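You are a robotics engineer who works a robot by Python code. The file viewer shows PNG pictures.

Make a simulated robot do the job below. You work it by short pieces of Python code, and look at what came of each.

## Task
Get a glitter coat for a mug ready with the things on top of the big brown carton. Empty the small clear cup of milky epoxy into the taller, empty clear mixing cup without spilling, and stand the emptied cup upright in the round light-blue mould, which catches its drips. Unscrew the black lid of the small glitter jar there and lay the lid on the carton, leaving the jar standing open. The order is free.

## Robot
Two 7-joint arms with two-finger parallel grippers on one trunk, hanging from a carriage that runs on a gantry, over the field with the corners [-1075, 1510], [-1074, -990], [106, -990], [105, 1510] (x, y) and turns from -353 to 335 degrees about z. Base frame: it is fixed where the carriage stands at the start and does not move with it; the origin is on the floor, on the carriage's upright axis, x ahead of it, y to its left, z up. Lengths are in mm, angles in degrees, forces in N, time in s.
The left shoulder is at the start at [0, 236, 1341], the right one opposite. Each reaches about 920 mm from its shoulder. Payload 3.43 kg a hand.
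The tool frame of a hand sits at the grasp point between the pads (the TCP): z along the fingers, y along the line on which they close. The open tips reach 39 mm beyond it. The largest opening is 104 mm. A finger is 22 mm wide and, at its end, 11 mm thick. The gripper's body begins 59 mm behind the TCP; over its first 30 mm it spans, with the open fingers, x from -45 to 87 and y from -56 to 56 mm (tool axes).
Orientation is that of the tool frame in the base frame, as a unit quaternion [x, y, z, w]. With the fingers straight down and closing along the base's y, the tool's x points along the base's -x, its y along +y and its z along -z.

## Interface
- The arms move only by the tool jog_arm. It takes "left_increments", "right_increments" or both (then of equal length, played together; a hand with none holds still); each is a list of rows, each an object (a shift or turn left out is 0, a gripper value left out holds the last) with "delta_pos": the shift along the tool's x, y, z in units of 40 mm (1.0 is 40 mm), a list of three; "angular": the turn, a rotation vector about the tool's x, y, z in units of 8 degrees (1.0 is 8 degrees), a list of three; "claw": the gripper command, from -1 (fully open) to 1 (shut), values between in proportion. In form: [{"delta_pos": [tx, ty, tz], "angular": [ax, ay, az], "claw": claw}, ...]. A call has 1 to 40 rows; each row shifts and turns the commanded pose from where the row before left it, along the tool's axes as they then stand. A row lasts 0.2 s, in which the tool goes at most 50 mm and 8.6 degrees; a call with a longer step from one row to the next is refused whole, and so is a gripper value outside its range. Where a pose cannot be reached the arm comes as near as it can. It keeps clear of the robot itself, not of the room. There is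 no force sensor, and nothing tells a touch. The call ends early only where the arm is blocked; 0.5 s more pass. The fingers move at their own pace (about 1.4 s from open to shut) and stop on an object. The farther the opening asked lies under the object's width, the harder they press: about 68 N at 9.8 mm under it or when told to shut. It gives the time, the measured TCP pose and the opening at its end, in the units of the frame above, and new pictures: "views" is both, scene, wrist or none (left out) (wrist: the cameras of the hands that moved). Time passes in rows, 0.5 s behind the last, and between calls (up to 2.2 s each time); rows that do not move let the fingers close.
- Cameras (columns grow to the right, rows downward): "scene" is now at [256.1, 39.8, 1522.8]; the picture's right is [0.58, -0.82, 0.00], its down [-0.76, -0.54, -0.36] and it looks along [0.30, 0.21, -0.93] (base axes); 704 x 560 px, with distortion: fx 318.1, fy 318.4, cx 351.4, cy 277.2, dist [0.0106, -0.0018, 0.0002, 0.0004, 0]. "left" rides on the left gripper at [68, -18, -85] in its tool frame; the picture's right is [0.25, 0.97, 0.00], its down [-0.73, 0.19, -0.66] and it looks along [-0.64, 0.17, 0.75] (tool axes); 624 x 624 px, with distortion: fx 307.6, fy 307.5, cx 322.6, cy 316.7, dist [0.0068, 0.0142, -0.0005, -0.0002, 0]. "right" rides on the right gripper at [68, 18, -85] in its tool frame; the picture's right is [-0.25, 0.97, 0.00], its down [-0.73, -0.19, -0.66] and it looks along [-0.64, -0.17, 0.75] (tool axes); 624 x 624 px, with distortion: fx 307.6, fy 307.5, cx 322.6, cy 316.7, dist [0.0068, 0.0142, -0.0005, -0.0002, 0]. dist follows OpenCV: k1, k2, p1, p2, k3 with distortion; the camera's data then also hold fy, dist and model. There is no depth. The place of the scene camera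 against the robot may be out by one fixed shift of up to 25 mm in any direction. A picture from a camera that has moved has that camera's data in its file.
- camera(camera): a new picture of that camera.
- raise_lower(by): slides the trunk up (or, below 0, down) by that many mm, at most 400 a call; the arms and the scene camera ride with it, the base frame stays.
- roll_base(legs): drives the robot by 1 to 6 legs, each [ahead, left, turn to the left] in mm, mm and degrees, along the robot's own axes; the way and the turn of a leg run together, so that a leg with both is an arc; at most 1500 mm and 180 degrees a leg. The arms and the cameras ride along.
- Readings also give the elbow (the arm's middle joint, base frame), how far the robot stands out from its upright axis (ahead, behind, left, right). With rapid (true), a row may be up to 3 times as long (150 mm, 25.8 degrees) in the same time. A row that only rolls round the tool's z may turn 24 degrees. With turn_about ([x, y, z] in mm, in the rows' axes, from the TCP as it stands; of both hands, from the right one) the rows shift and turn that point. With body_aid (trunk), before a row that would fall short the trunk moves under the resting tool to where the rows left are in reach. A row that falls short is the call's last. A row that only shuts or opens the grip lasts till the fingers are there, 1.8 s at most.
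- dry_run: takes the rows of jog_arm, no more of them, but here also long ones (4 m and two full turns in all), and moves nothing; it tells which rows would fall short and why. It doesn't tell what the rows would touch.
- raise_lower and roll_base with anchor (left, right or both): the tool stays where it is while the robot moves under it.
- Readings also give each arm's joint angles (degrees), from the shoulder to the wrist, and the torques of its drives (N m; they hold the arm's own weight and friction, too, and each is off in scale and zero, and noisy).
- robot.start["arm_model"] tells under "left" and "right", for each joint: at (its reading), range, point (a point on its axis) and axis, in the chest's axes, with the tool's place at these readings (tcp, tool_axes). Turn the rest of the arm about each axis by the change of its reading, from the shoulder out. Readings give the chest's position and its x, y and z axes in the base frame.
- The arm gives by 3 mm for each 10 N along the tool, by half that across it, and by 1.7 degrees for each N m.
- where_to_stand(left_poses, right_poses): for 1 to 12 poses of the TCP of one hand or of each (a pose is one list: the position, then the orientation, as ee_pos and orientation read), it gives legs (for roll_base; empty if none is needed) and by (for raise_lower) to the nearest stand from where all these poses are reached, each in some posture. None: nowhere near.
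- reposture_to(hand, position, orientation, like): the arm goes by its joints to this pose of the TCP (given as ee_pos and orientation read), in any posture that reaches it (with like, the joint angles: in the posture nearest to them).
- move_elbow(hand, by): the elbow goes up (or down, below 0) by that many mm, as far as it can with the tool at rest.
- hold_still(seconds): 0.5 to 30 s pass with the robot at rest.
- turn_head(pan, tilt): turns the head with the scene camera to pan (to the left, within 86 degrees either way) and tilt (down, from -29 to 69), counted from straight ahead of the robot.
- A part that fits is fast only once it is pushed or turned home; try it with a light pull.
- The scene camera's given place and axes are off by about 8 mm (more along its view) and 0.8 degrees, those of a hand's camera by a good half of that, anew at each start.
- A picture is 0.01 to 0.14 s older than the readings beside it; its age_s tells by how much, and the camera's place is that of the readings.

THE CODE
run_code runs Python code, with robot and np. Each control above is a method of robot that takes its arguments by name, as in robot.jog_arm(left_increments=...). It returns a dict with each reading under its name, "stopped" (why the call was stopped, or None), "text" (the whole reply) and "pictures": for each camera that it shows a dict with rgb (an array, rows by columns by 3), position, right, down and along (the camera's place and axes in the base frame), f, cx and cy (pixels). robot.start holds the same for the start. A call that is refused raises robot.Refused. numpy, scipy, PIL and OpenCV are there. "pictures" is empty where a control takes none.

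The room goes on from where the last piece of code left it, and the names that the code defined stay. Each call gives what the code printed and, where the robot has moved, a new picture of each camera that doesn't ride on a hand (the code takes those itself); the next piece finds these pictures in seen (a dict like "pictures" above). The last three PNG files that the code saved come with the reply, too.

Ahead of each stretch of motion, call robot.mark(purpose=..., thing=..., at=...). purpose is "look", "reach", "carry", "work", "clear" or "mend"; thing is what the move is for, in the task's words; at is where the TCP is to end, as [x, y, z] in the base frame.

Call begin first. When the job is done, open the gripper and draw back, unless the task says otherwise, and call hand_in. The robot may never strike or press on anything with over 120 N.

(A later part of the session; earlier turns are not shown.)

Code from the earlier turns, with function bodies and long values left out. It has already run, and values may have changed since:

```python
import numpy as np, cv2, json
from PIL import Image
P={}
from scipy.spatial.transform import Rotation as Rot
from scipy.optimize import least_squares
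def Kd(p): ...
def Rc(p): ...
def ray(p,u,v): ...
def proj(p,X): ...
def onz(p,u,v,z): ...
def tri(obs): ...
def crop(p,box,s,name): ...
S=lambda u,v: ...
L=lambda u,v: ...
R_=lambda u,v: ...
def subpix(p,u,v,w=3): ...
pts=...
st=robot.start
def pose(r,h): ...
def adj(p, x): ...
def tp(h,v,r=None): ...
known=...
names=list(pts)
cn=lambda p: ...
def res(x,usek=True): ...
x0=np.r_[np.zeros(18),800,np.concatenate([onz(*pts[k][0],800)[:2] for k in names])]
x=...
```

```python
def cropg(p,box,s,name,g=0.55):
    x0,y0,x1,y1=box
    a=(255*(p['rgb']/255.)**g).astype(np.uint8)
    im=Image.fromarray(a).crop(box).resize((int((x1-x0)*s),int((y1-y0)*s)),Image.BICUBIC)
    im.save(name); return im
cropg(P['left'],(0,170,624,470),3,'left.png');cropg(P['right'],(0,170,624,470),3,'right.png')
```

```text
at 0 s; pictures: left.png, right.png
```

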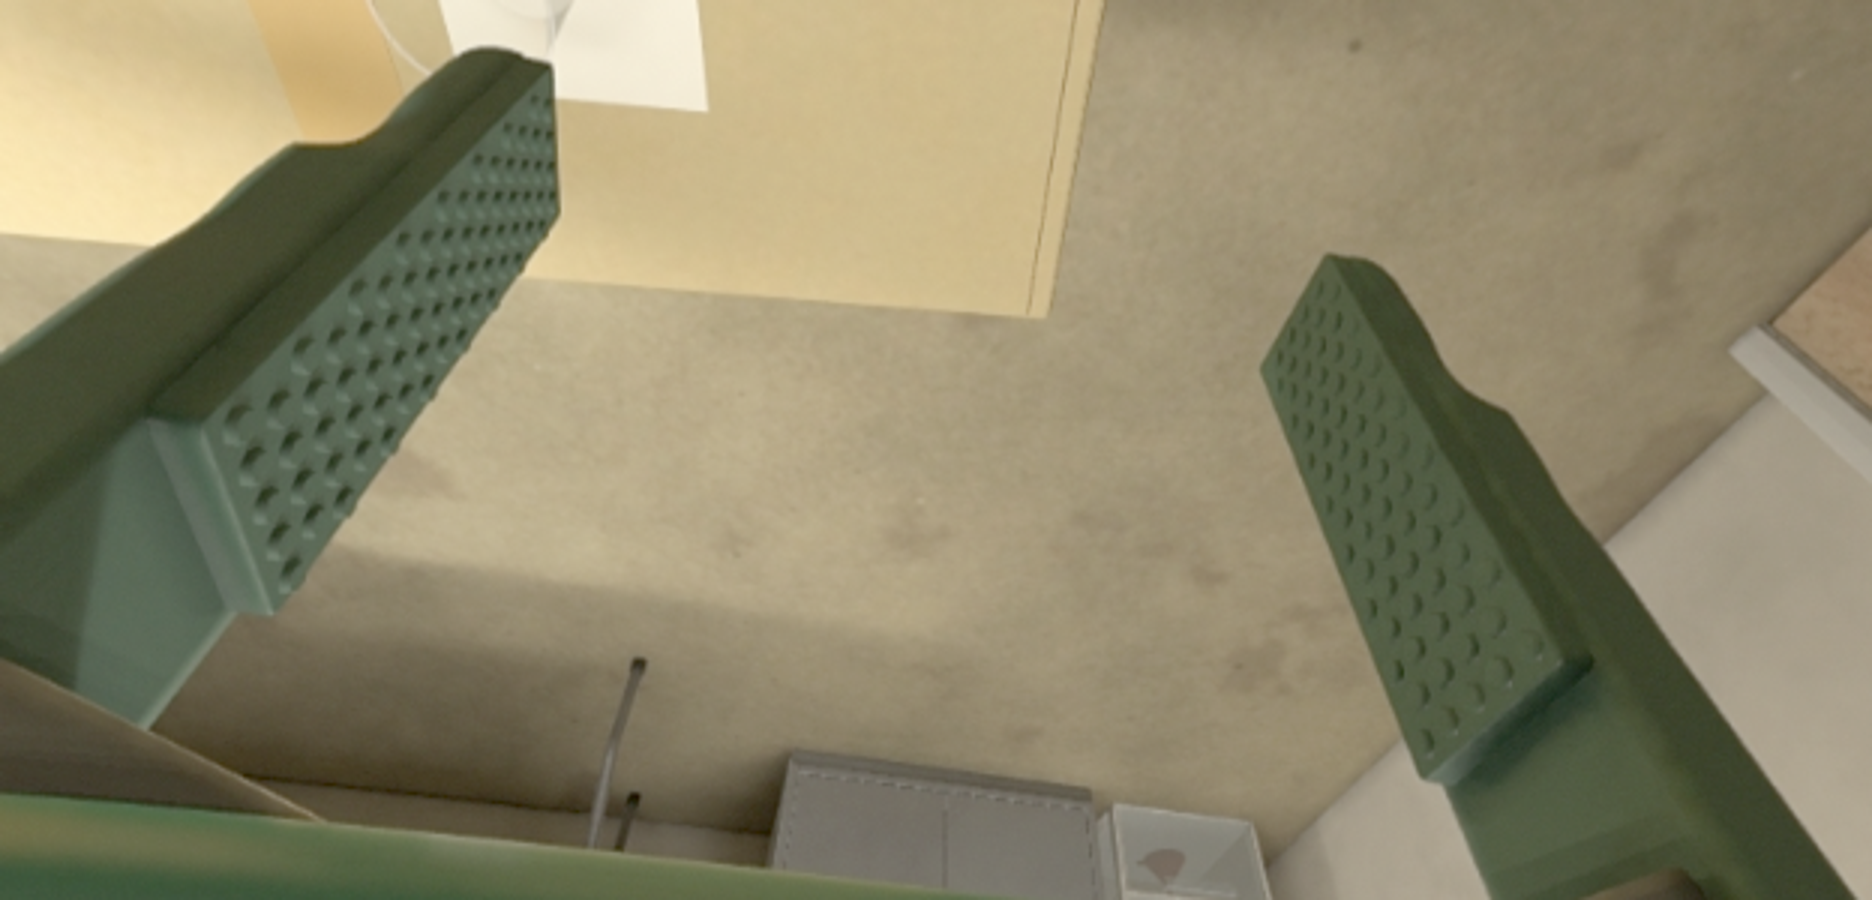

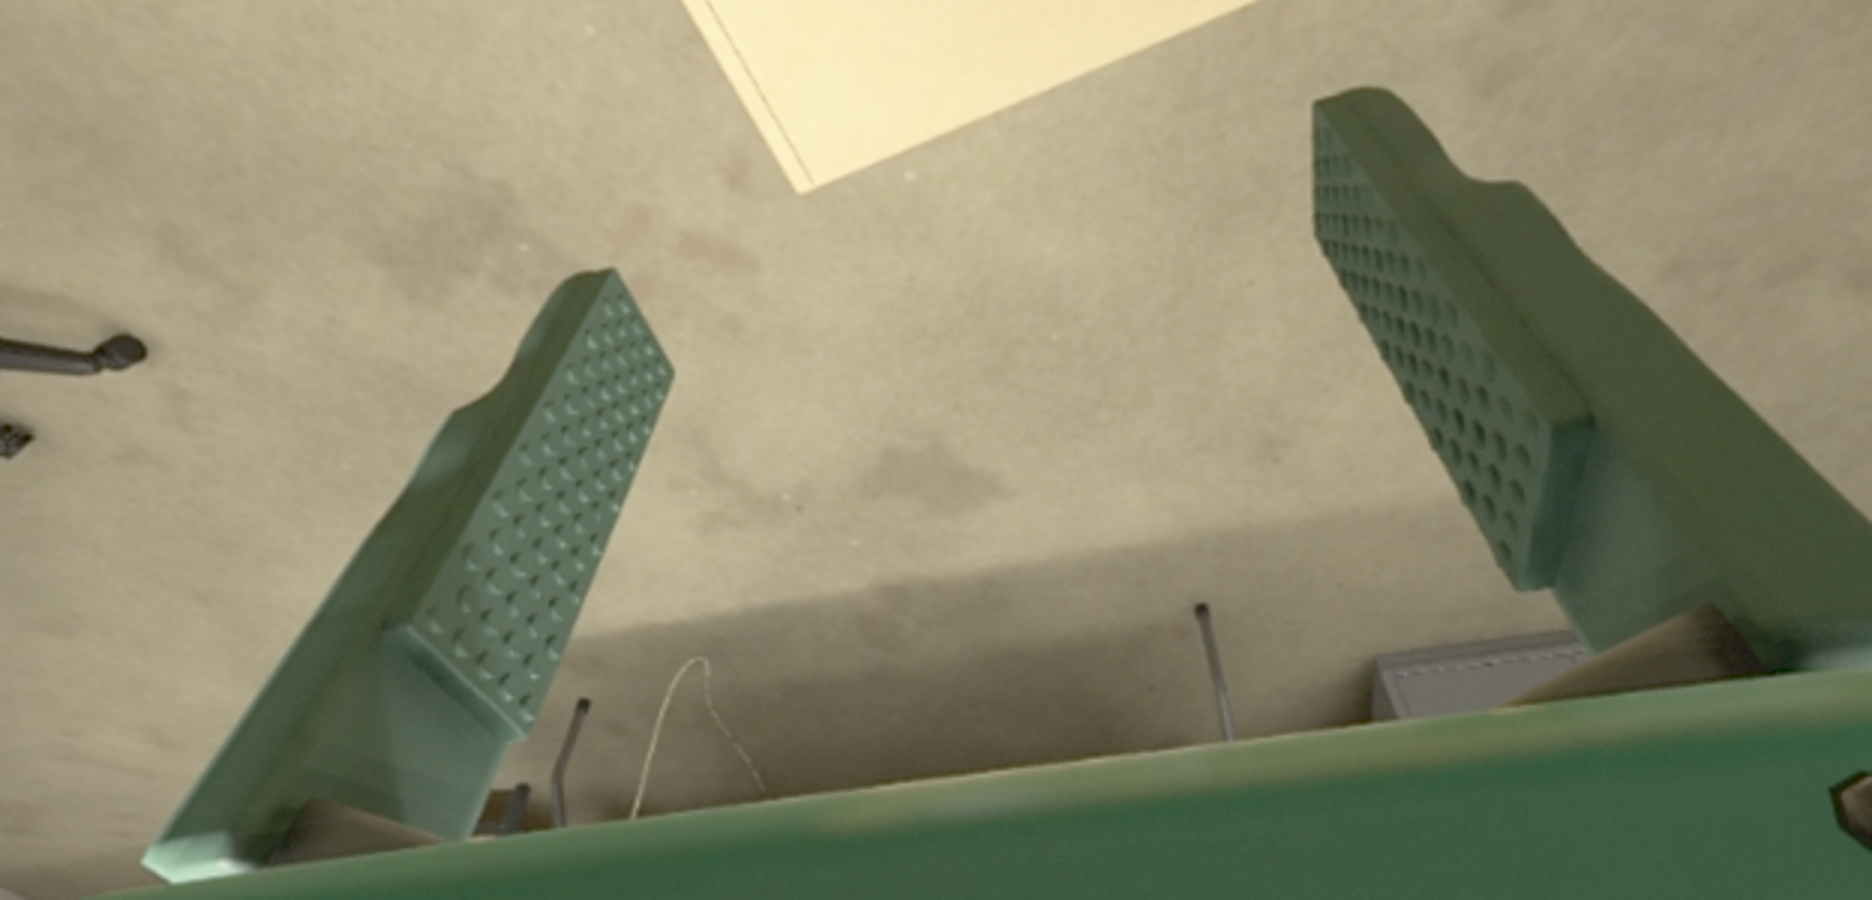

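```python
F=lambda u,v:(u/3-.5,v/3+169.5)
# (sx, sy, tip?) 
pad={'left':[((1,-1,1),F(553,64)),((-1,-1,1),F(560,214)),((1,-1,0),F(203,423)),((-1,-1,0),F(274,614)),((1,1,1),F(1327,254)),((-1,1,1),F(1260,371)),((1,1,0),F(1563,663)),((-1,1,0),F(1424,778))],
'right':[((1,-1,1),F(615,267)),((-1,-1,1),F(676,373)),((1,-1,0),F(411,623)),((-1,-1,0),F(529,737)),((1,1,1),F(1313,102)),((-1,1,1),F(1314,234)),((1,1,0),F(1551,426)),((-1,1,0),F(1519,589))]}
def res2(x):
    C={c:adj(P[c],x[6*i:6*i+6]) for i,c in enumerate(['scene','left','right'])}
    h=x[18]; r=[]
    sg=np.array([2.5,2.5,6])
    r+=list(x[:3]/13)+list(x[3:6]/.55)+list(x[6:9]/sg)+list(x[9:12]/.35)+list(x[12:15]/sg)+list(x[15:18]/.35)
    X={k:np.array([x[19+2*i],x[20+2*i],h]) for i,k in enumerate(names)}
    for k in names:
        for p,u,v in pts[k]: r+=list((proj(C[cn(p)],X[k])[0]-[u,v])/(.5 if k[0]!='t' else 1))
    w,g,zt,zr=x[-4:]
    r+=[(w-11)/1,(g-52)/.5,(zt-39)/.7]
    for hd in pad:
        for (sx,sy,t),uv in pad[hd]:
            r+=list((proj(C[hd],tp(hd,[sx*w,sy*g,zt if t else zr]))[0]-uv)/.8)
    for c,(p,u,v),Y in known[8:]: r+=list((proj(C[c],Y)[0]-[u,v])/1.2)
    r+=list((X['fl']-X['fr']-X['nl']+X['nr'])[:2]/1.)
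    a=X['fl']-X['fr'];b=X['fl']-X['nl'];r.append(a@b/np.linalg.norm(a)/1.)
    return np.array(r)
s=least_squares(res2,np.r_[x0,11,52,39,-15]);x=s.x
cov=np.linalg.inv(s.jac.T@s.jac)
print(s.cost,x[:18].reshape(3,6).round(2).tolist(),x[18],np.sqrt(cov[18,18]),x[-4:])
print({k:x[19+2*i:21+2*i] for i,k in enumerate(names)})
print(s.fun)
CAL={c:x[6*i:6*i+6].copy() for i,c in enumerate(['scene','left','right'])}; H=x[18]
C0={c:adj(P[c],CAL[c]) for c in P}
def circ(cx,cy,z,r,n=360):
    a=np.linspace(0,2*np.pi,n,endpoint=False); return np.c_[cx+r*np.cos(a),cy+r*np.sin(a),np.full(n,z)]
def fitc(obs,x0,fixz=None):
    # obs: list of (cam, [(u,v)...])
    def f(x):
        z=x[2] if fixz is None else fixz; r=[]
        for p,uv in obs:
            for u,v in uv:
                X=onz(p,u,v,z); r.append((np.hypot(X[0]-x[0],X[1]-x[1])-x[3])*p['f']/np.linalg.norm(X-p['position']))
        if fixz is not None: r.append(x[2]-fixz)
        return r
    s=least_squares(f,x0); return s.x, round(float(np.sqrt(np.mean(s.fun**2))),2)
cv_=lambda l,x0,y0,s:[(u/s+x0-.5,v/s+y0-.5) for u,v in l]
print('small rim',fitc([(C0['right'],cv_([(355,151),(173,400),(355,652),(538,400),(225,225),(484,225),(484,578)],280,0,8)),(C0['scene'],cv_([(315,123),(428,228),(330,326),(216,215),(395,152),(400,297)],390,295,10))],[480,0,830,22]))
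print('epoxy',fitc([(C0['right'],cv_([(355,208),(213,400),(355,597),(497,400)],280,0,8)),(C0['scene'],cv_([(300,157),(390,243),(310,322),(220,235)],390,295,10))],[480,0,830,22]))
print('mix rim',fitc([(C0['left'],cv_([(168,385),(200,275),(300,222),(345,678),(235,575),(672,560),(600,380),(500,275)],100,110,8)),(C0['scene'],cv_([(780,187),(660,295),(900,300),(780,415),(695,215),(865,215)],265,235,10))],[480,230,850,28]))
print('mix bot',fitc([(C0['left'],cv_([(745,410),(700,290),(540,202),(437,320),(500,462),(640,528),(715,495)],100,110,8)),(C0['scene'],cv_([(780,462),(780,310),(698,385),(862,385)],265,235,10))],[480,230,790,22]))
for z in (H+10,H+20): print('mould',fitc([(C0['scene'],cv_([(370,636),(167,850),(410,1108),(612,890),(545,715),(225,705)],390,295,10))],[350,-100,z,50],z))
for z in (H+40,H+60,H+80): print('lid',fitc([(C0['scene'],cv_([(255,707),(143,812),(358,812),(250,918),(177,737),(327,735)],265,235,10))],[300,250,z,22],z))
print('jar base',fitc([(C0['scene'],cv_([(385,865),(280,968),(355,938),(215,945)],265,235,10))],[300,250,H,22],H+2))
```

```text
12.931676110915268 [[-6.08, 9.22, -13.16, -0.35, 0.55, -0.79], [3.6, 0.2, 10.64, -0.09, 0.04, 0.03], [0.53, -1.19, -0.77, -0.08, 0.09, -0.3]] 778.5066807623658 2.667766707848879 [ 10.4  52.3  38.8 -29.6]
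{'fl': array([581.5, 463.1]), 'fr': array([ 678.2, -143.8]), 'l1': array([518.5, 292.5]), 'l2': array([449.5, 281.7]), 'l3': array([465.8, 182.9]), 'l4': array([533. , 193.8]), 't1': array([628.5, 182. ]), 't2': array([635.8, 135.7]), 'nl': array([132.1, 391.2]), 'nr': array([ 228.9, -216.1])}
[-0.5  0.7 -1.  -0.6  1.  -1.4  1.4  0.1  1.8 -0.2  0.1  0.1  0.2 -0.5
 -0.1 -0.2  0.3 -0.9 -1.1  0.3 -0.3  0.2  0.5 -0.5 -0.2 -0.1  0.3 -0.4
  0.1 -0.2 -0.1 -0.2 -0.  -0.   0.4  0.2  0.2 -0.1  0.1  1.3  0.4  0.3
  0.5 -0.   0.2 -0.1  0.2 -0.   0.1 -0.1  0.2  0.1 -0.4 -0.1 -0.6  0.6
 -0.3  0.4 -0.2 -0.1  0.1 -0.1  0.1  0.1  0.2 -0.1  0.6  0.  -0.5 -0.2
 -1.2  0.2  1.  -0.1  0.4 -0.2 -0.2  0.4  1.1 -0.2 -0.2 -0.1 -0.5 -0.1
  0.2  0.3 -0.5 -0.5 -0.3 -0.5  0.1  0.2 -1.  -0.6  0.1  0.2 -0.1  0.1
 -0.4  0.3]
small rim (array([485.7,   0.4, 816.1,  23.8]), 0.22)
epoxy (array([485.6,   0.7, 798.9,  19.4]), 0.29)
mix rim (array([476.8, 220.9, 837.3,  29.2]), 0.29)
mix bot (array([476.5, 221.4, 781.1,  20.7]), 0.17)
mould (array([378.7, -88.8, 788.5,  49.6]), 0.16)
mould (array([376.8, -87.1, 798.5,  48.9]), 0.16)
lid (array([308.3, 247.8, 818.5,  24.6]), 0.09)
lid (array([306.5, 241.9, 838.5,  23.9]), 0.09)
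lid (array([304.6, 236. , 858.5,  23.3]), 0.09)
jar base (array([305.9, 242.9, 780.5,  23.8]), 0.06)
at 0 s; pictures: none, as the robot has not moved
```

```python
AM=st['arm_model']
def rodr(a,t):
    K=np.array([[0,-a[2],a[1]],[a[2],0,-a[0]],[-a[1],a[0],0]]); return np.eye(3)+np.sin(t)*K+(1-np.cos(t))*K@K
MD={h:dict(at=np.array(AM[h]['at']),rng=np.array(AM[h]['range']),pt=np.array(AM[h]['point']),ax=np.array([np.array(a)/np.linalg.norm(a) for a in AM[h]['axis']]),tcp=np.array(AM[h]['tcp']),R=np.array(AM[h]['tool_axes']).T) for h in AM}
def fk(h,q,full=False):
    m=MD[h];R=np.eye(3);t=np.zeros(3);Ps=[];As=[]
    for i in range(7):
        Ps.append(R@m['pt'][i]+t);As.append(R@m['ax'][i])
        Ri=rodr(m['ax'][i],np.radians(q[i]-m['at'][i])); t=t+R@(m['pt'][i]-Ri@m['pt'][i]); R=R@Ri
    p=R@m['tcp']+t;Rt=R@m['R']
    return (p,Rt,np.array(Ps),np.array(As)) if full else (p,Rt)
def ik(h,p,R,q0,it=60,center=0.15):
    m=MD[h];q=np.array(q0,float);lo,hi=m['rng'].T;mid=(lo+hi)/2;hw=(hi-lo)/2
    for k in range(it):
        pp,RR,Ps,As=fk(h,q,True)
        e=np.r_[(p-pp)/300,Rot.from_matrix(R@RR.T).as_rotvec()]
        J=np.r_[np.cross(As,pp-Ps).T/300,As.T]
        Ji=J.T@np.linalg.inv(J@J.T+1e-4*np.eye(6))
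        u=(q-mid)/hw; g=-center*u**5
        dq=Ji@e+(np.eye(7)-Ji@J)@g*(k<it-5)
        n=np.abs(dq).max(); dq*=min(1,.25/max(n,1e-9))
        q=np.clip(q+np.degrees(dq),lo,hi)
        if n<2e-3: break
    pp,RR=fk(h,q)
    return q,np.linalg.norm(p-pp)+5*np.degrees(np.linalg.norm(Rot.from_matrix(R@RR.T).as_rotvec()))
def Rside(psi,th):
    f=np.array([np.cos(np.radians(psi)),np.sin(np.radians(psi)),0]);up=np.array([0,0,1.]);t=np.radians(th)
    z=np.cos(t)*f-np.sin(t)*up;x=np.sin(t)*f+np.cos(t)*up
    return np.array([x,np.cross(z,x),z]).T
def interp(a,b,n):
    (p0,R0),(p1,R1)=a,b;rv=Rot.from_matrix(R1@R0.T).as_rotvec()
    return [(p0+(p1-p0)*s,Rot.from_rotvec(rv*s).as_matrix()@R0) for s in np.arange(1,n+1)/n]
def seeds(h,p,R,n=12,seed=0):
    rg=np.random.default_rng(seed);lo,hi=MD[h]['rng'].T;out=[]
    for i in range(n):
        q,e=ik(h,p,R,lo+(hi-lo)*(.15+.7*rg.random(7)),it=100)
        if e<2 and not any(np.abs(q-o)[4:].max()<30 for o in out): out.append(q)
    return out
CUP=np.array([485.7,.4,H]);MIX=np.array([476.7,221.,H]);MOU=np.array([378,-88,H]);JAR=np.array([306,243,H])
ch=np.array([0,0,1341-200.])
for psi in (30,60,90,120):
    R=Rside(psi,22);p=CUP+[0,0,23]-R[:,2]*25
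    print('cup',psi,seeds('right',p-ch,R))
for psi in (45,70,90):
    R=Rside(psi,20);p=JAR+[0,0,21]-R[:,2]*25
    print('jar',psi,seeds('right',p-ch,R))
for psi in (0,90,180,270):
    R=Rside(psi,90);p=JAR+[0,0,85]
    print('lid',psi,seeds('left',p-ch,R))
```

```text
cup 30 []
cup 60 [array([  -6.7,  -21.7,   30.6,   95. , -144.7,   74.8,  -81.4]), array([ -6.7, -14. ,  16.3, 103.7,  76.8, -76.1, 142.7])]
cup 90 [array([  -1.7,    6.3,   14.7,   82.1, -149.6,  114.3, -115. ]), array([  -1.7,    5.2,   16.9,   80.7,  105.8, -114.1,  140.2])]
cup 120 [array([  -4.2,   23.1,   45.3,   15.6,  121.2, -144.7,  131.4])]
jar 45 [array([-65.4, -25.6,  28.6,  99.6, 136.6,  44.5,  21.6]), array([ -65.4,  -17. ,   12.7,  109. ,  -18.4,  -46.6, -136.3])]
jar 70 [array([ -49.4,  -38.7,   52.6,   84.1, -154.7,   40. ,  -48.2]), array([-49.4, -20.6,  19.4, 105.1,  43.2, -45.9, 159.6])]
jar 90 [array([ -39.7,  -17.5,   29.4,   90.6, -141.9,   69.6,  -80.1]), array([-39.7,  -9. ,  13. , 100.6,  75.9, -71. , 140.7])]
lid 0 [array([  1.3, -63.4,  87.3,  93.8, 107.1, 162.5, -74.2]), array([   1.3,  -63.8,   87.7,   93.6,   72.3, -161.9, -109. ])]
lid 90 [array([  1.3, -63.3,  87.2,  93.9, 107. , 162.7,  15.6]), array([   1.3,  -64.3,   88.3,   93.3,   71.5, -161. ,  -19.8])]
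lid 180 [array([   1.3,  -64.4,   88.4,   93.3,   71.4, -160.9,   70.1])]
lid 270 []
at 0 s; pictures: none, as the robot has not moved
```

```python
import itertools,time
UP=np.array([0,0,1.])
fdir=lambda psi:np.array([np.cos(np.radians(psi)),np.sin(np.radians(psi)),0])
TH0=22;GH=23;GO=25;CH=38;CR=24.5
def lip_tool(th0=TH0,gh=GH,go=GO):
    R=Rside(0,th0); return np.array([0,0,go])+R.T@np.array([CR,0,CH-gh])
def pourpose(psi,tilt,back,hz):
    R=Rside(psi,TH0+tilt); lip=MIX+[0,0,58+hz]-fdir(psi)*back
    return lip-R@lip_tool(),R
def grasp(c,psi,th=TH0,gh=GH,go=GO):
    R=Rside(psi,th); return c+[0,0,gh]-R[:,2]*go,R
def margin(h,q):
    lo,hi=MD[h]['rng'].T; return np.minimum(q-lo,hi-q)
def track(h,poses,q,ch,hd=0):
    Rb=Rot.from_euler('z',hd,degrees=True).as_matrix();out=[]
    for p,R in poses:
        q,e=ik(h,Rb.T@(p-ch),Rb.T@R,q,it=25); 
        if e>3: return None
        out.append(q)
    return np.array(out)
t0=time.time();resl=[]
for bx,by,dz in itertools.product((0,100),(0,150,300),(-100,-250)):
    ch=np.array([bx,by,1341.+dz])
    for psi in range(-90,181,30):
        poses=[pourpose(psi,t,10,20) for t in range(20,121,20)]
        for q in seeds('right',poses[0][0]-ch,poses[0][1],n=5):
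            Q=track('right',poses,q,ch)
            if Q is not None:
                m=np.min([margin('right',q) for q in Q],axis=0)
                print(bx,by,dz,psi,Q[0].round(),Q[-1].round(),m.round())
print(time.time()-t0)
```

```text
0 150 -100 -60 [ -53.   30.   31.   28.    5. -135.  -23.] [ -15.   16.   51.   25.   98. -129.  -51.] [ 54.  75.  30.  23.  66.  29. 121.]
0 150 -100 -30 [-55.   2.  32.  67.  93. 116.  39.] [-19.  58.   5.  21. 154. 157. -11.] [ 52.  66.  31.  19.  10.   7. 133.]
0 150 -100 -30 [ -55.   -6.   54.   49.  -12. -111.  -63.] [ -19.   60.   10.   10.  102. -149.  -65.] [ 52.  60.  27.   8.  62.  15. 104.]
0 150 -250 -60 [ -53.   28.   58.   15.   16. -153.  -18.] [ -15.   18.   68.   20.  113. -145.  -28.] [ 54.  83.  16.  12.  51.  11. 144.]
0 300 -100 -90 [ -38.   25.   46.   15.   23. -151.    3.] [   3.  -18.   70.   46.   93. -120.  -44.] [ 69.  48.  18.  13.  71.  13. 128.]
0 300 -100 -60 [-43. -10.  65.  39.  86. 129.  49.] [ -0.   9.  54.  30. 163. 156.   7.] [ 64.  52.  22.  28.   1.   8. 123.]
0 300 -100 -60 [ -43.  -10.   66.   38.   -2. -128.  -38.] [  -0.    8.   66.   16.  108. -148.  -49.] [ 64.  51.  15.  14.  56.  16. 121.]
100 0 -100 -30 [ -71.   23.   34.   36.   -4. -124.  -40.] [ -35.   42.   24.   21.  101. -138.  -56.] [ 36.  81.  38.  19.  63.  26. 116.]
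100 0 -100 150 [ -32.   59.    1.   20.   90. -130.  111.] [ -68.   18.   44.   32.  -10. -122.  134.] [39. 65. 27. 18. 74. 32. 38.]
100 0 -250 -30 [-71.  21.  58.  27.  76. 140.  32.] [-35.  41.  42.  20. 160. 163.  12.] [ 36.  83.  25.  15.   4.   1. 140.]
100 0 -250 -30 [ -71.   21.   59.   26.    3. -139.  -41.] [ -35.   41.   49.    9.  119. -156.  -32.] [ 36.  83.  23.   7.  45.   8. 131.]
100 0 -250 150 [ -32.   49.   40.    6.  108. -151.  136.] [ -68.   20.   62.   27.   -3. -136.  131.] [39. 75. 24.  4. 56. 13. 36.]
100 150 -100 -90 [ -54.   47.   28.    2.   40. -159.   30.] [ -19.  -31.   58.   77.   80. -102.  -35.] [ 53.  35.  19.   0.  84.   5. 137.]
100 150 -100 -60 [ -61.    8.   61.   20.   16. -146.   -8.] [ -18.  -16.   73.   39.   99. -130.  -46.] [ 46.  48.  16.  18.  65.  18. 126.]
100 150 -100 -30 [-65. -20.  60.  58.  88. 124.  44.] [-22.  11.  64.  14. 151. 164. -10.] [ 42.  45.  20.  12.  13.   0. 128.]
100 150 -100 -30 [ -65.  -21.   64.   55.   -6. -123.  -49.] [ -22.   12.   68.    7.  113. -158.  -49.] [ 42.  43.  14.   5.  51.   6. 116.]
100 150 -100 150 [ -19.   22.   54.    8.  101. -152.  119.] [ -61.  -23.   67.   56.  -12. -119.  123.] [46. 43. 16.  6. 63. 12. 49.]
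100 150 -100 180 [ -27.   73.  -12.   15.   95. -162.  103.] [-57. -33.  50.  90. -16. -91.  83.] [50. 33. 14.  6. 69.  2. 69.]
100 300 -100 -90 [ -45.   -3.   80.    7.   35. -161.   19.] [   3.  -37.   61.   80.   98. -126.  -37.] [ 62.  28.   8.   5.  66.   3. 135.]
100 300 -100 -60 [-52. -30.  75.  51.  77. 142.  45.] [ -0. -23.  76.  44. 159. 162.   4.] [ 55.  30.  18.  42.   5.   2. 127.]
100 300 -100 -60 [ -52.  -31.   76.   50.    8. -142.  -24.] [  -0.  -26.   87.   33.  114. -154.  -41.] [ 55.  28.   8.  31.  50.  10. 131.]
12.771591424942017
at 0 s; pictures: none, as the robot has not moved
```

```python
def Rz(a): return Rot.from_euler('z',a,degrees=True).as_matrix()
DEL=30
def cupframe(d,t):
    # cup axes: x = lip direction, z = cup axis; tilt t toward azimuth d
    return Rz(d)@Rot.from_euler('y',t,degrees=True).as_matrix()
def tool_in_cup(th=TH0,gh=GH,go=GO,dl=DEL):
    R=Rside(-dl,th); return np.array([0,0,gh])-R[:,2]*go,R
def pour2(d,t,back,hz,tic=None):
    pt,Rt=tic or tool_in_cup();Rc_=cupframe(d,t)
    lip=MIX+[0,0,58+hz]-fdir(d)*back; o=lip-Rc_@np.array([CR,0,CH])
    return o+Rc_@pt,Rc_@Rt
ch=np.array([0,0,1341.])
for psi in (55,65,75):
    p,R=grasp(CUP,psi); print('grasp',psi,seeds('right',p-ch,R))
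    p,R=grasp(MOU,psi); print('mould',psi,seeds('right',p-ch,R))
p,R=grasp(CUP,70);qg=[q for q in seeds('right',p-ch,R) if q[5]<0][0]
for d0,d1 in ((110,170),(120,160),(135,135),(120,140),(110,110)):
    poses=interp((p,R),pour2(d0,10,10,40),8)+[pour2(d0+(d1-d0)*max(0,t-40)/80,t,10,20) for t in range(20,121,10)]
    Q=track('right',poses,qg,ch);print(d0,d1)
    if Q is not None: print(Q[[0,3,7,10,12,14,16,18]].round())
q0=np.array(st['right_joint angles'])
pp=p-R[:,2]*90+[0,0,50];q1,e=ik('right',pp-ch,R,qg);print(pp,q1,e)
for s in np.linspace(0,1,11):
    a,b,Ps,As=fk('right',q0+(q1-q0)*s,True);a=a+ch
    u=(pp-st['right_ee_pos']);u/=np.linalg.norm(u);w=a-st['right_ee_pos']
    print(round(s,1),a,(b[:,2]*100).round(),np.linalg.norm(w-u*(w@u)).round())
```

```text
grasp 55 [array([  -8.6,  -10. ,    8.8,   77.1, -120.9,   52. , -101.7]), array([ -8.7,  -9.3,   7.3,  78. ,  86.4, -52. , 105.9])]
mould 55 [array([   7.7,  -25.3,    1.9,   97.3, -125.6,   69.6, -115.3]), array([  7.7, -25.4,   2.1,  97.2,  92.8, -69.5, 103. ])]
grasp 65 [array([  -5.1,   -3.9,    7.9,   71.6, -125.5,   67. , -111.6]), array([ -5.1,  -4. ,   8.1,  71.5,  91.2, -66.9, 105. ])]
mould 65 [array([  10.6,  -20. ,    3.4,   91.9, -133.2,   84.8, -123.4]), array([ 10.6, -20.4,   4.2,  91.4,  95.9, -84.8, 105.6])]
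grasp 75 [array([  -2.9,    3.4,    7. ,   64.2, -130.9,   80.5, -121.3]), array([ -2.9,   2.7,   8.5,  63.2,  95. , -80.4, 104.4])]
mould 75 [array([  11.7,  -14.1,    4.6,   85.6, -140.8,   98.3, -131.9]), array([ 11.7, -15.3,   7. ,  84.1,  99.3, -98.2, 108. ])]
110 170
[[ -7.  -1.   9.  68.  91. -72. 107.]
 [-16.   1.  13.  68.  83. -67. 113.]
 [-26.   5.  23.  58.  73. -64. 120.]
 [-36.  -1.  43.  49.  35. -68. 138.]
 [-40.   6.  45.  41.  23. -75. 129.]
 [-45.   7.  43.  42.   9. -75. 117.]
 [-50.   3.  41.  48.  -9. -65. 104.]
 [-52.  -5.  37.  55. -30. -45.  93.]]
120 160
[[ -7.   0.   9.  67.  91. -73. 106.]
 [-15.   5.  12.  64.  86. -73. 110.]
 [-24.  17.  15.  52.  80. -75. 114.]
 [-33.   8.  31.  53.  44. -74. 127.]
 [-39.  10.  35.  49.  28. -78. 124.]
 [-45.  10.  34.  50.  10. -77. 118.]
 [-51.   7.  32.  53. -11. -70. 111.]
 [-55.   3.  27.  57. -35. -57. 109.]]
135 135
[[ -7.   2.   9.  66.  92. -76. 106.]
 [-14.  12.  11.  56.  90. -82. 107.]
 [-23.  39.   4.  32.  88. -88. 101.]
 [-30.  22.  17.  51.  54. -82. 112.]
 [-38.  17.  21.  58.  32. -82. 119.]
 [-46.  16.  21.  59.   8. -81. 125.]
 [-54.  19.  18.  55. -14. -82. 132.]
 [-60.  27.   9.  47. -35. -85. 142.]]
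120 140
[[ -7.   0.   9.  67.  91. -73. 106.]
 [-15.   5.  12.  64.  86. -73. 110.]
 [-24.  17.  15.  52.  80. -75. 114.]
 [-33.   8.  31.  53.  44. -74. 127.]
 [-40.   8.  38.  47.  24. -77. 130.]
 [-47.  11.  37.  46.   5. -80. 132.]
 [-54.  14.  32.  44. -16. -80. 133.]
 [-60.  19.  18.  46. -37. -79. 136.]]
110 110
[449.2 -99.8 894.6] [  7.6 -13.5  16.8  84.8  95.7 -93.  120.8] 0.0019878995823352148
0.0 [ 549.3  -18.3 1158.4] [   0.    0. -100.] 0.0
0.1 [ 602.5 -114.8 1126.3] [ 21. -32. -93.] 109.0
0.2 [ 651.7 -193.3 1120.9] [ 42. -54. -73.] 201.0
0.3 [ 692.6 -243.6 1131.6] [ 62. -63. -46.] 266.0
0.4 [ 721.3 -261.5 1145. ] [ 80. -57. -19.] 298.0
0.5 [ 733.2 -249.3 1148.5] [ 93. -37.   3.] 295.0
0.6 [ 724.3 -215.1 1132.9] [99. -7. 14.] 264.0
0.7 [ 691.2 -171.  1094.8] [96. 26. 14.] 212.0
0.8 [ 632.5 -129.9 1036.7] [83. 56.  3.] 147.0
0.9 [ 550.1 -103.5  966.4] [ 61.  78. -16.] 76.0
1.0 [449.2 -99.8 894.6] [ 32.  87. -37.] 0.0
at 0 s; pictures: none, as the robot has not moved
```

```python
PSI=65
pg,Rg=grasp(CUP,PSI)
pp=pg-Rg[:,2]*85+[0,0,50]
q1,e=ik('right',pp-ch,Rg,qg);print(pp,q1,e)
quat=lambda R:Rot.from_matrix(R).as_quat().tolist()
robot.mark(purpose='reach',thing='small clear cup of milky epoxy',at=pg.round(1).tolist())
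try:
    r=robot.reposture_to(hand='right',position=pp.tolist(),orientation=quat(Rg),like=q1.tolist())
    print(r['text']);last=r
except robot.Refused as ex: print('refused',ex)
```

```text
[442.6 -92.  892.7] [  5.8 -17.7  16.7  88.9  92.  -84.7 119.9] 0.0018022641452352375
t: 6.0
left_ee_pos: [404.7, 374.5, 1089.2]
left_orientation: [0.0, 1.0, 0.0, 0.0]
left_grip_width: 104.0
left_joint angles: [18.9, -31.6, 96.3, 53.6, 104.7, 165.0, 85.8]
left_joint torques: [-0.32, 11.61, 10.81, 8.24, 0.04, -0.02, -0.05]
left_elbow: [72.0, 258.7, 1159.6]
right_ee_pos: [443.1, -92.4, 891.9]
right_orientation: [0.699, 0.444, 0.473, -0.3]
right_grip_width: 104.2
right_joint angles: [5.7, -23.5, 27.5, 83.9, 91.9, -84.3, 119.8]
right_joint torques: [-0.27, 6.92, 13.91, 9.4, 0.95, 0.5, -0.14]
right_elbow: [-16.2, -234.5, 1023.8]
trunk travel left (down, up): [-514.0, 126.0]
robot x, y, heading: [-0.5, -0.9, -0.1]
stands out: [516.0, 165.0, 440.0, 325.0]
chest position: [-0.4, 0.5, 1329.9]
chest axes: [[1.0, 0.0, -0.0001], [0.0, 1.0, 0.0], [0.0001, 0.0, 1.0]]
head pan, tilt: [35.4, 68.8]
at 6 s; pictures: scene
```

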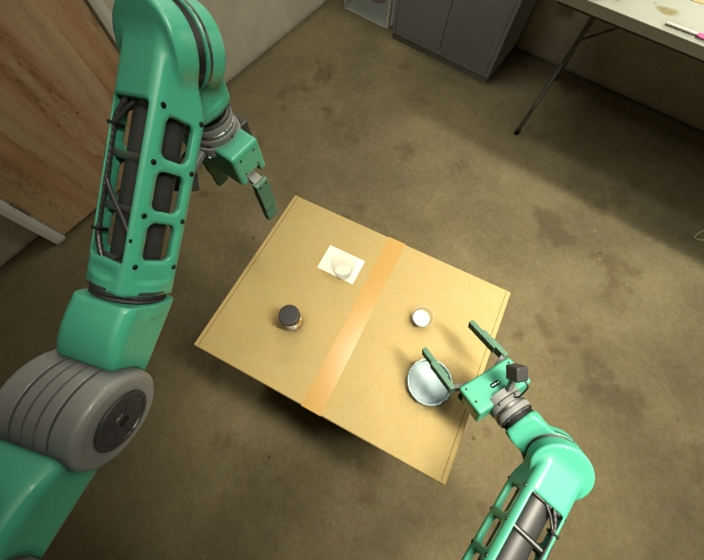

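```python
def shot(c):
    r=robot.camera(camera=c); p=adj(r['pictures'][c],CAL[c]); return p
def overlay(p,curves,box=None,s=2,name='o.png',g=1.0):
    box=box or (0,0,p['rgb'].shape[1],p['rgb'].shape[0]);x0,y0,x1,y1=box
    a=(255*(p['rgb']/255.)**g).astype(np.uint8)
    im=np.array(Image.fromarray(a).crop(box).resize((int((x1-x0)*s),int((y1-y0)*s)),Image.BICUBIC))
    for X in curves:
        X=np.atleast_2d(X); X=X[(X-p['position'])@p['along']>10]
        if len(X)==0: continue
        for u,v in proj(p,X):
            if abs(u)<3000 and abs(v)<3000: cv2.circle(im,(int(round((u+.5-x0)*s)),int(round((v+.5-y0)*s))),1,(255,0,0),-1)
    Image.fromarray(im).save(name)
R1=shot('right');S1=shot('scene')
model=[circ(485.7,.4,816.1,23.8,40),circ(485.6,.7,798.9,19.4,40),circ(476.8,220.9,837.3,29.2,40),circ(476.5,221.4,781,20.7,40),circ(378,-88,792,49.5,60),circ(306,243,836,24,40)]
overlay(R1,model,s=2,name='right.png')
overlay(S1,[],(400,300,580,480),6,'s.png')
print(R1['position'])
```

```text
[ 437.4 -147.3  988.2]
at 6 s; pictures: right.png, s.png
```

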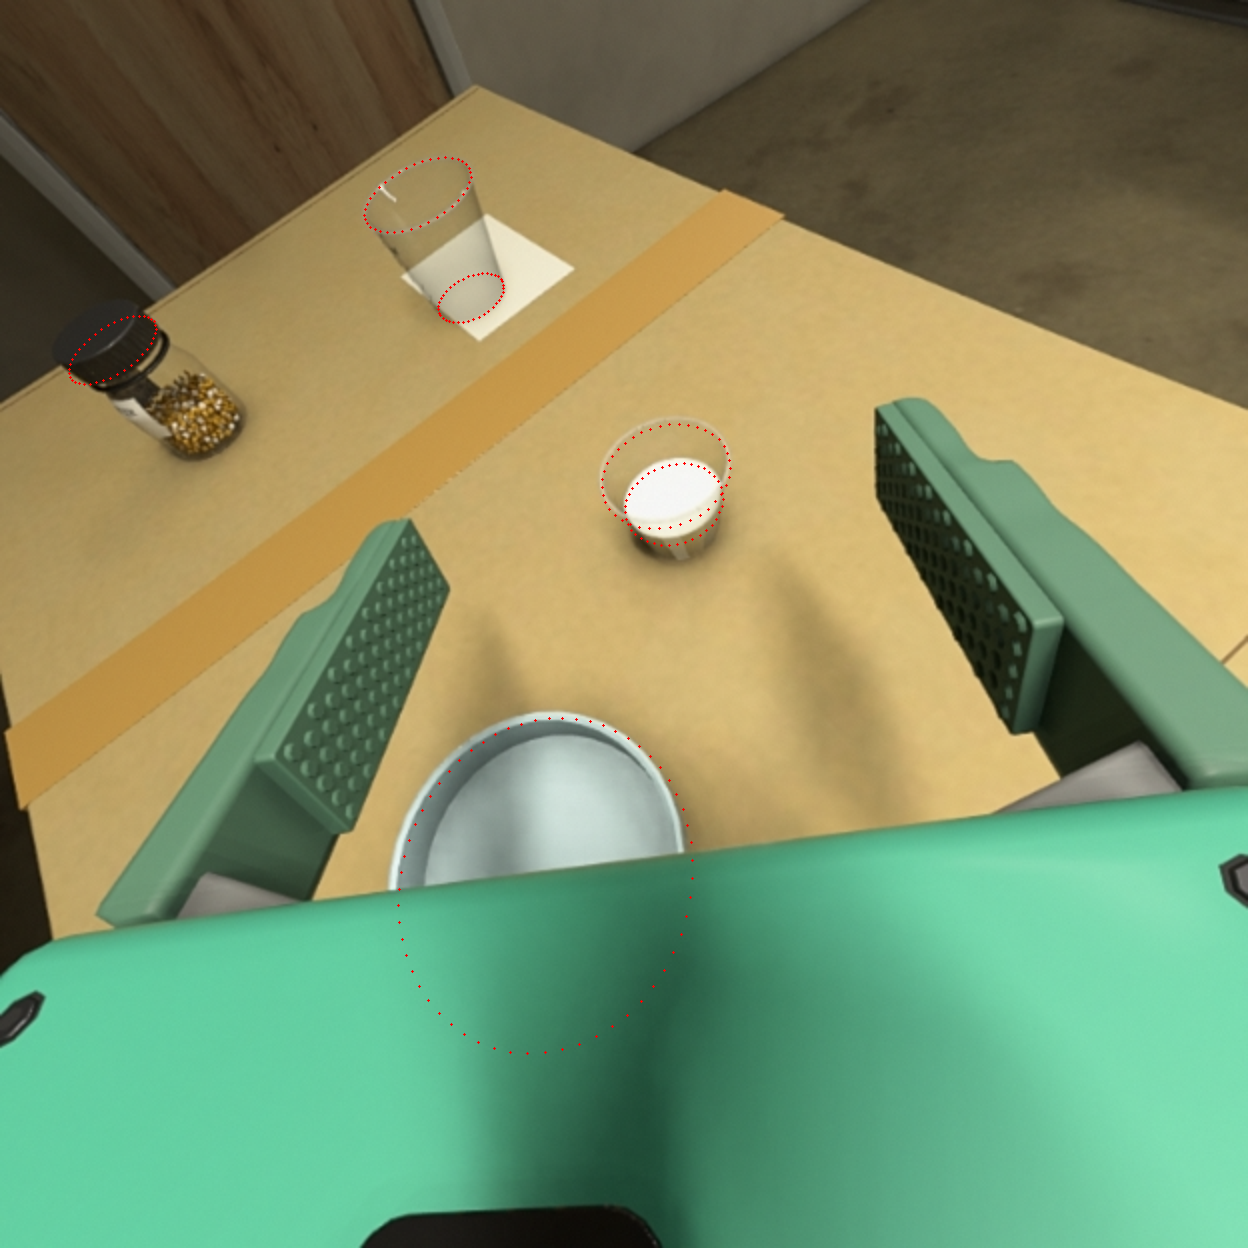

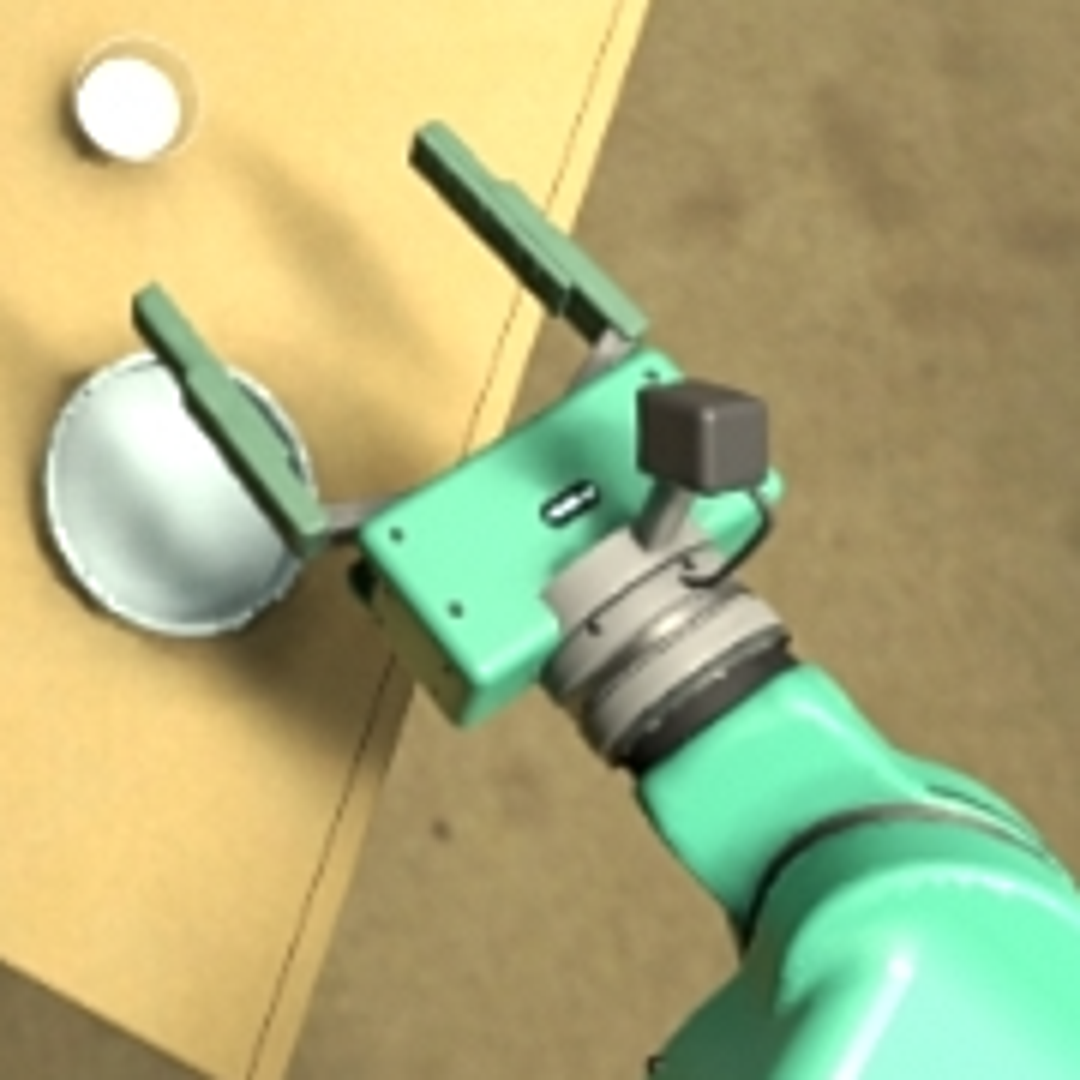

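```python
def toolray(p,u,v,h,r,axis,val):
    o,w=ray(p,u,v);t,R=pose(r,h);o=R.inv().apply(o-t);w=R.inv().apply(w);return o+w*(val-o[axis])/w[axis]
for uv in [(462,130),(505,245),(390,85)]:
    print(toolray(C0['scene'],uv[0]/8+189.5,uv[1]/8+109.5,'left',st,0,-45))
for uv in [(365,440),(540,265),(445,635),(612,470)]:
    print('body',toolray(C0['scene'],uv[0]/8+189.5,uv[1]/8+109.5,'left',st,1,-56))
cropg(R1,(15,135,135,245),10,'a.png',.7);cropg(R1,(170,65,300,180),10,'b.png',1.3);cropg(R1,(285,195,385,295),10,'c.png',1.3)
```

```text
[-45.  -11.4 -96.2]
[-45.  -11.7 -69.8]
[-45.    5.7 -96.4]
body [  20.6  -56.  -110.2]
body [ -21.7  -56.  -112. ]
body [ 22.9 -56.  -62.1]
body [-21.8 -56.  -62.3]
at 6 s; pictures: a.png, b.png, c.png
```

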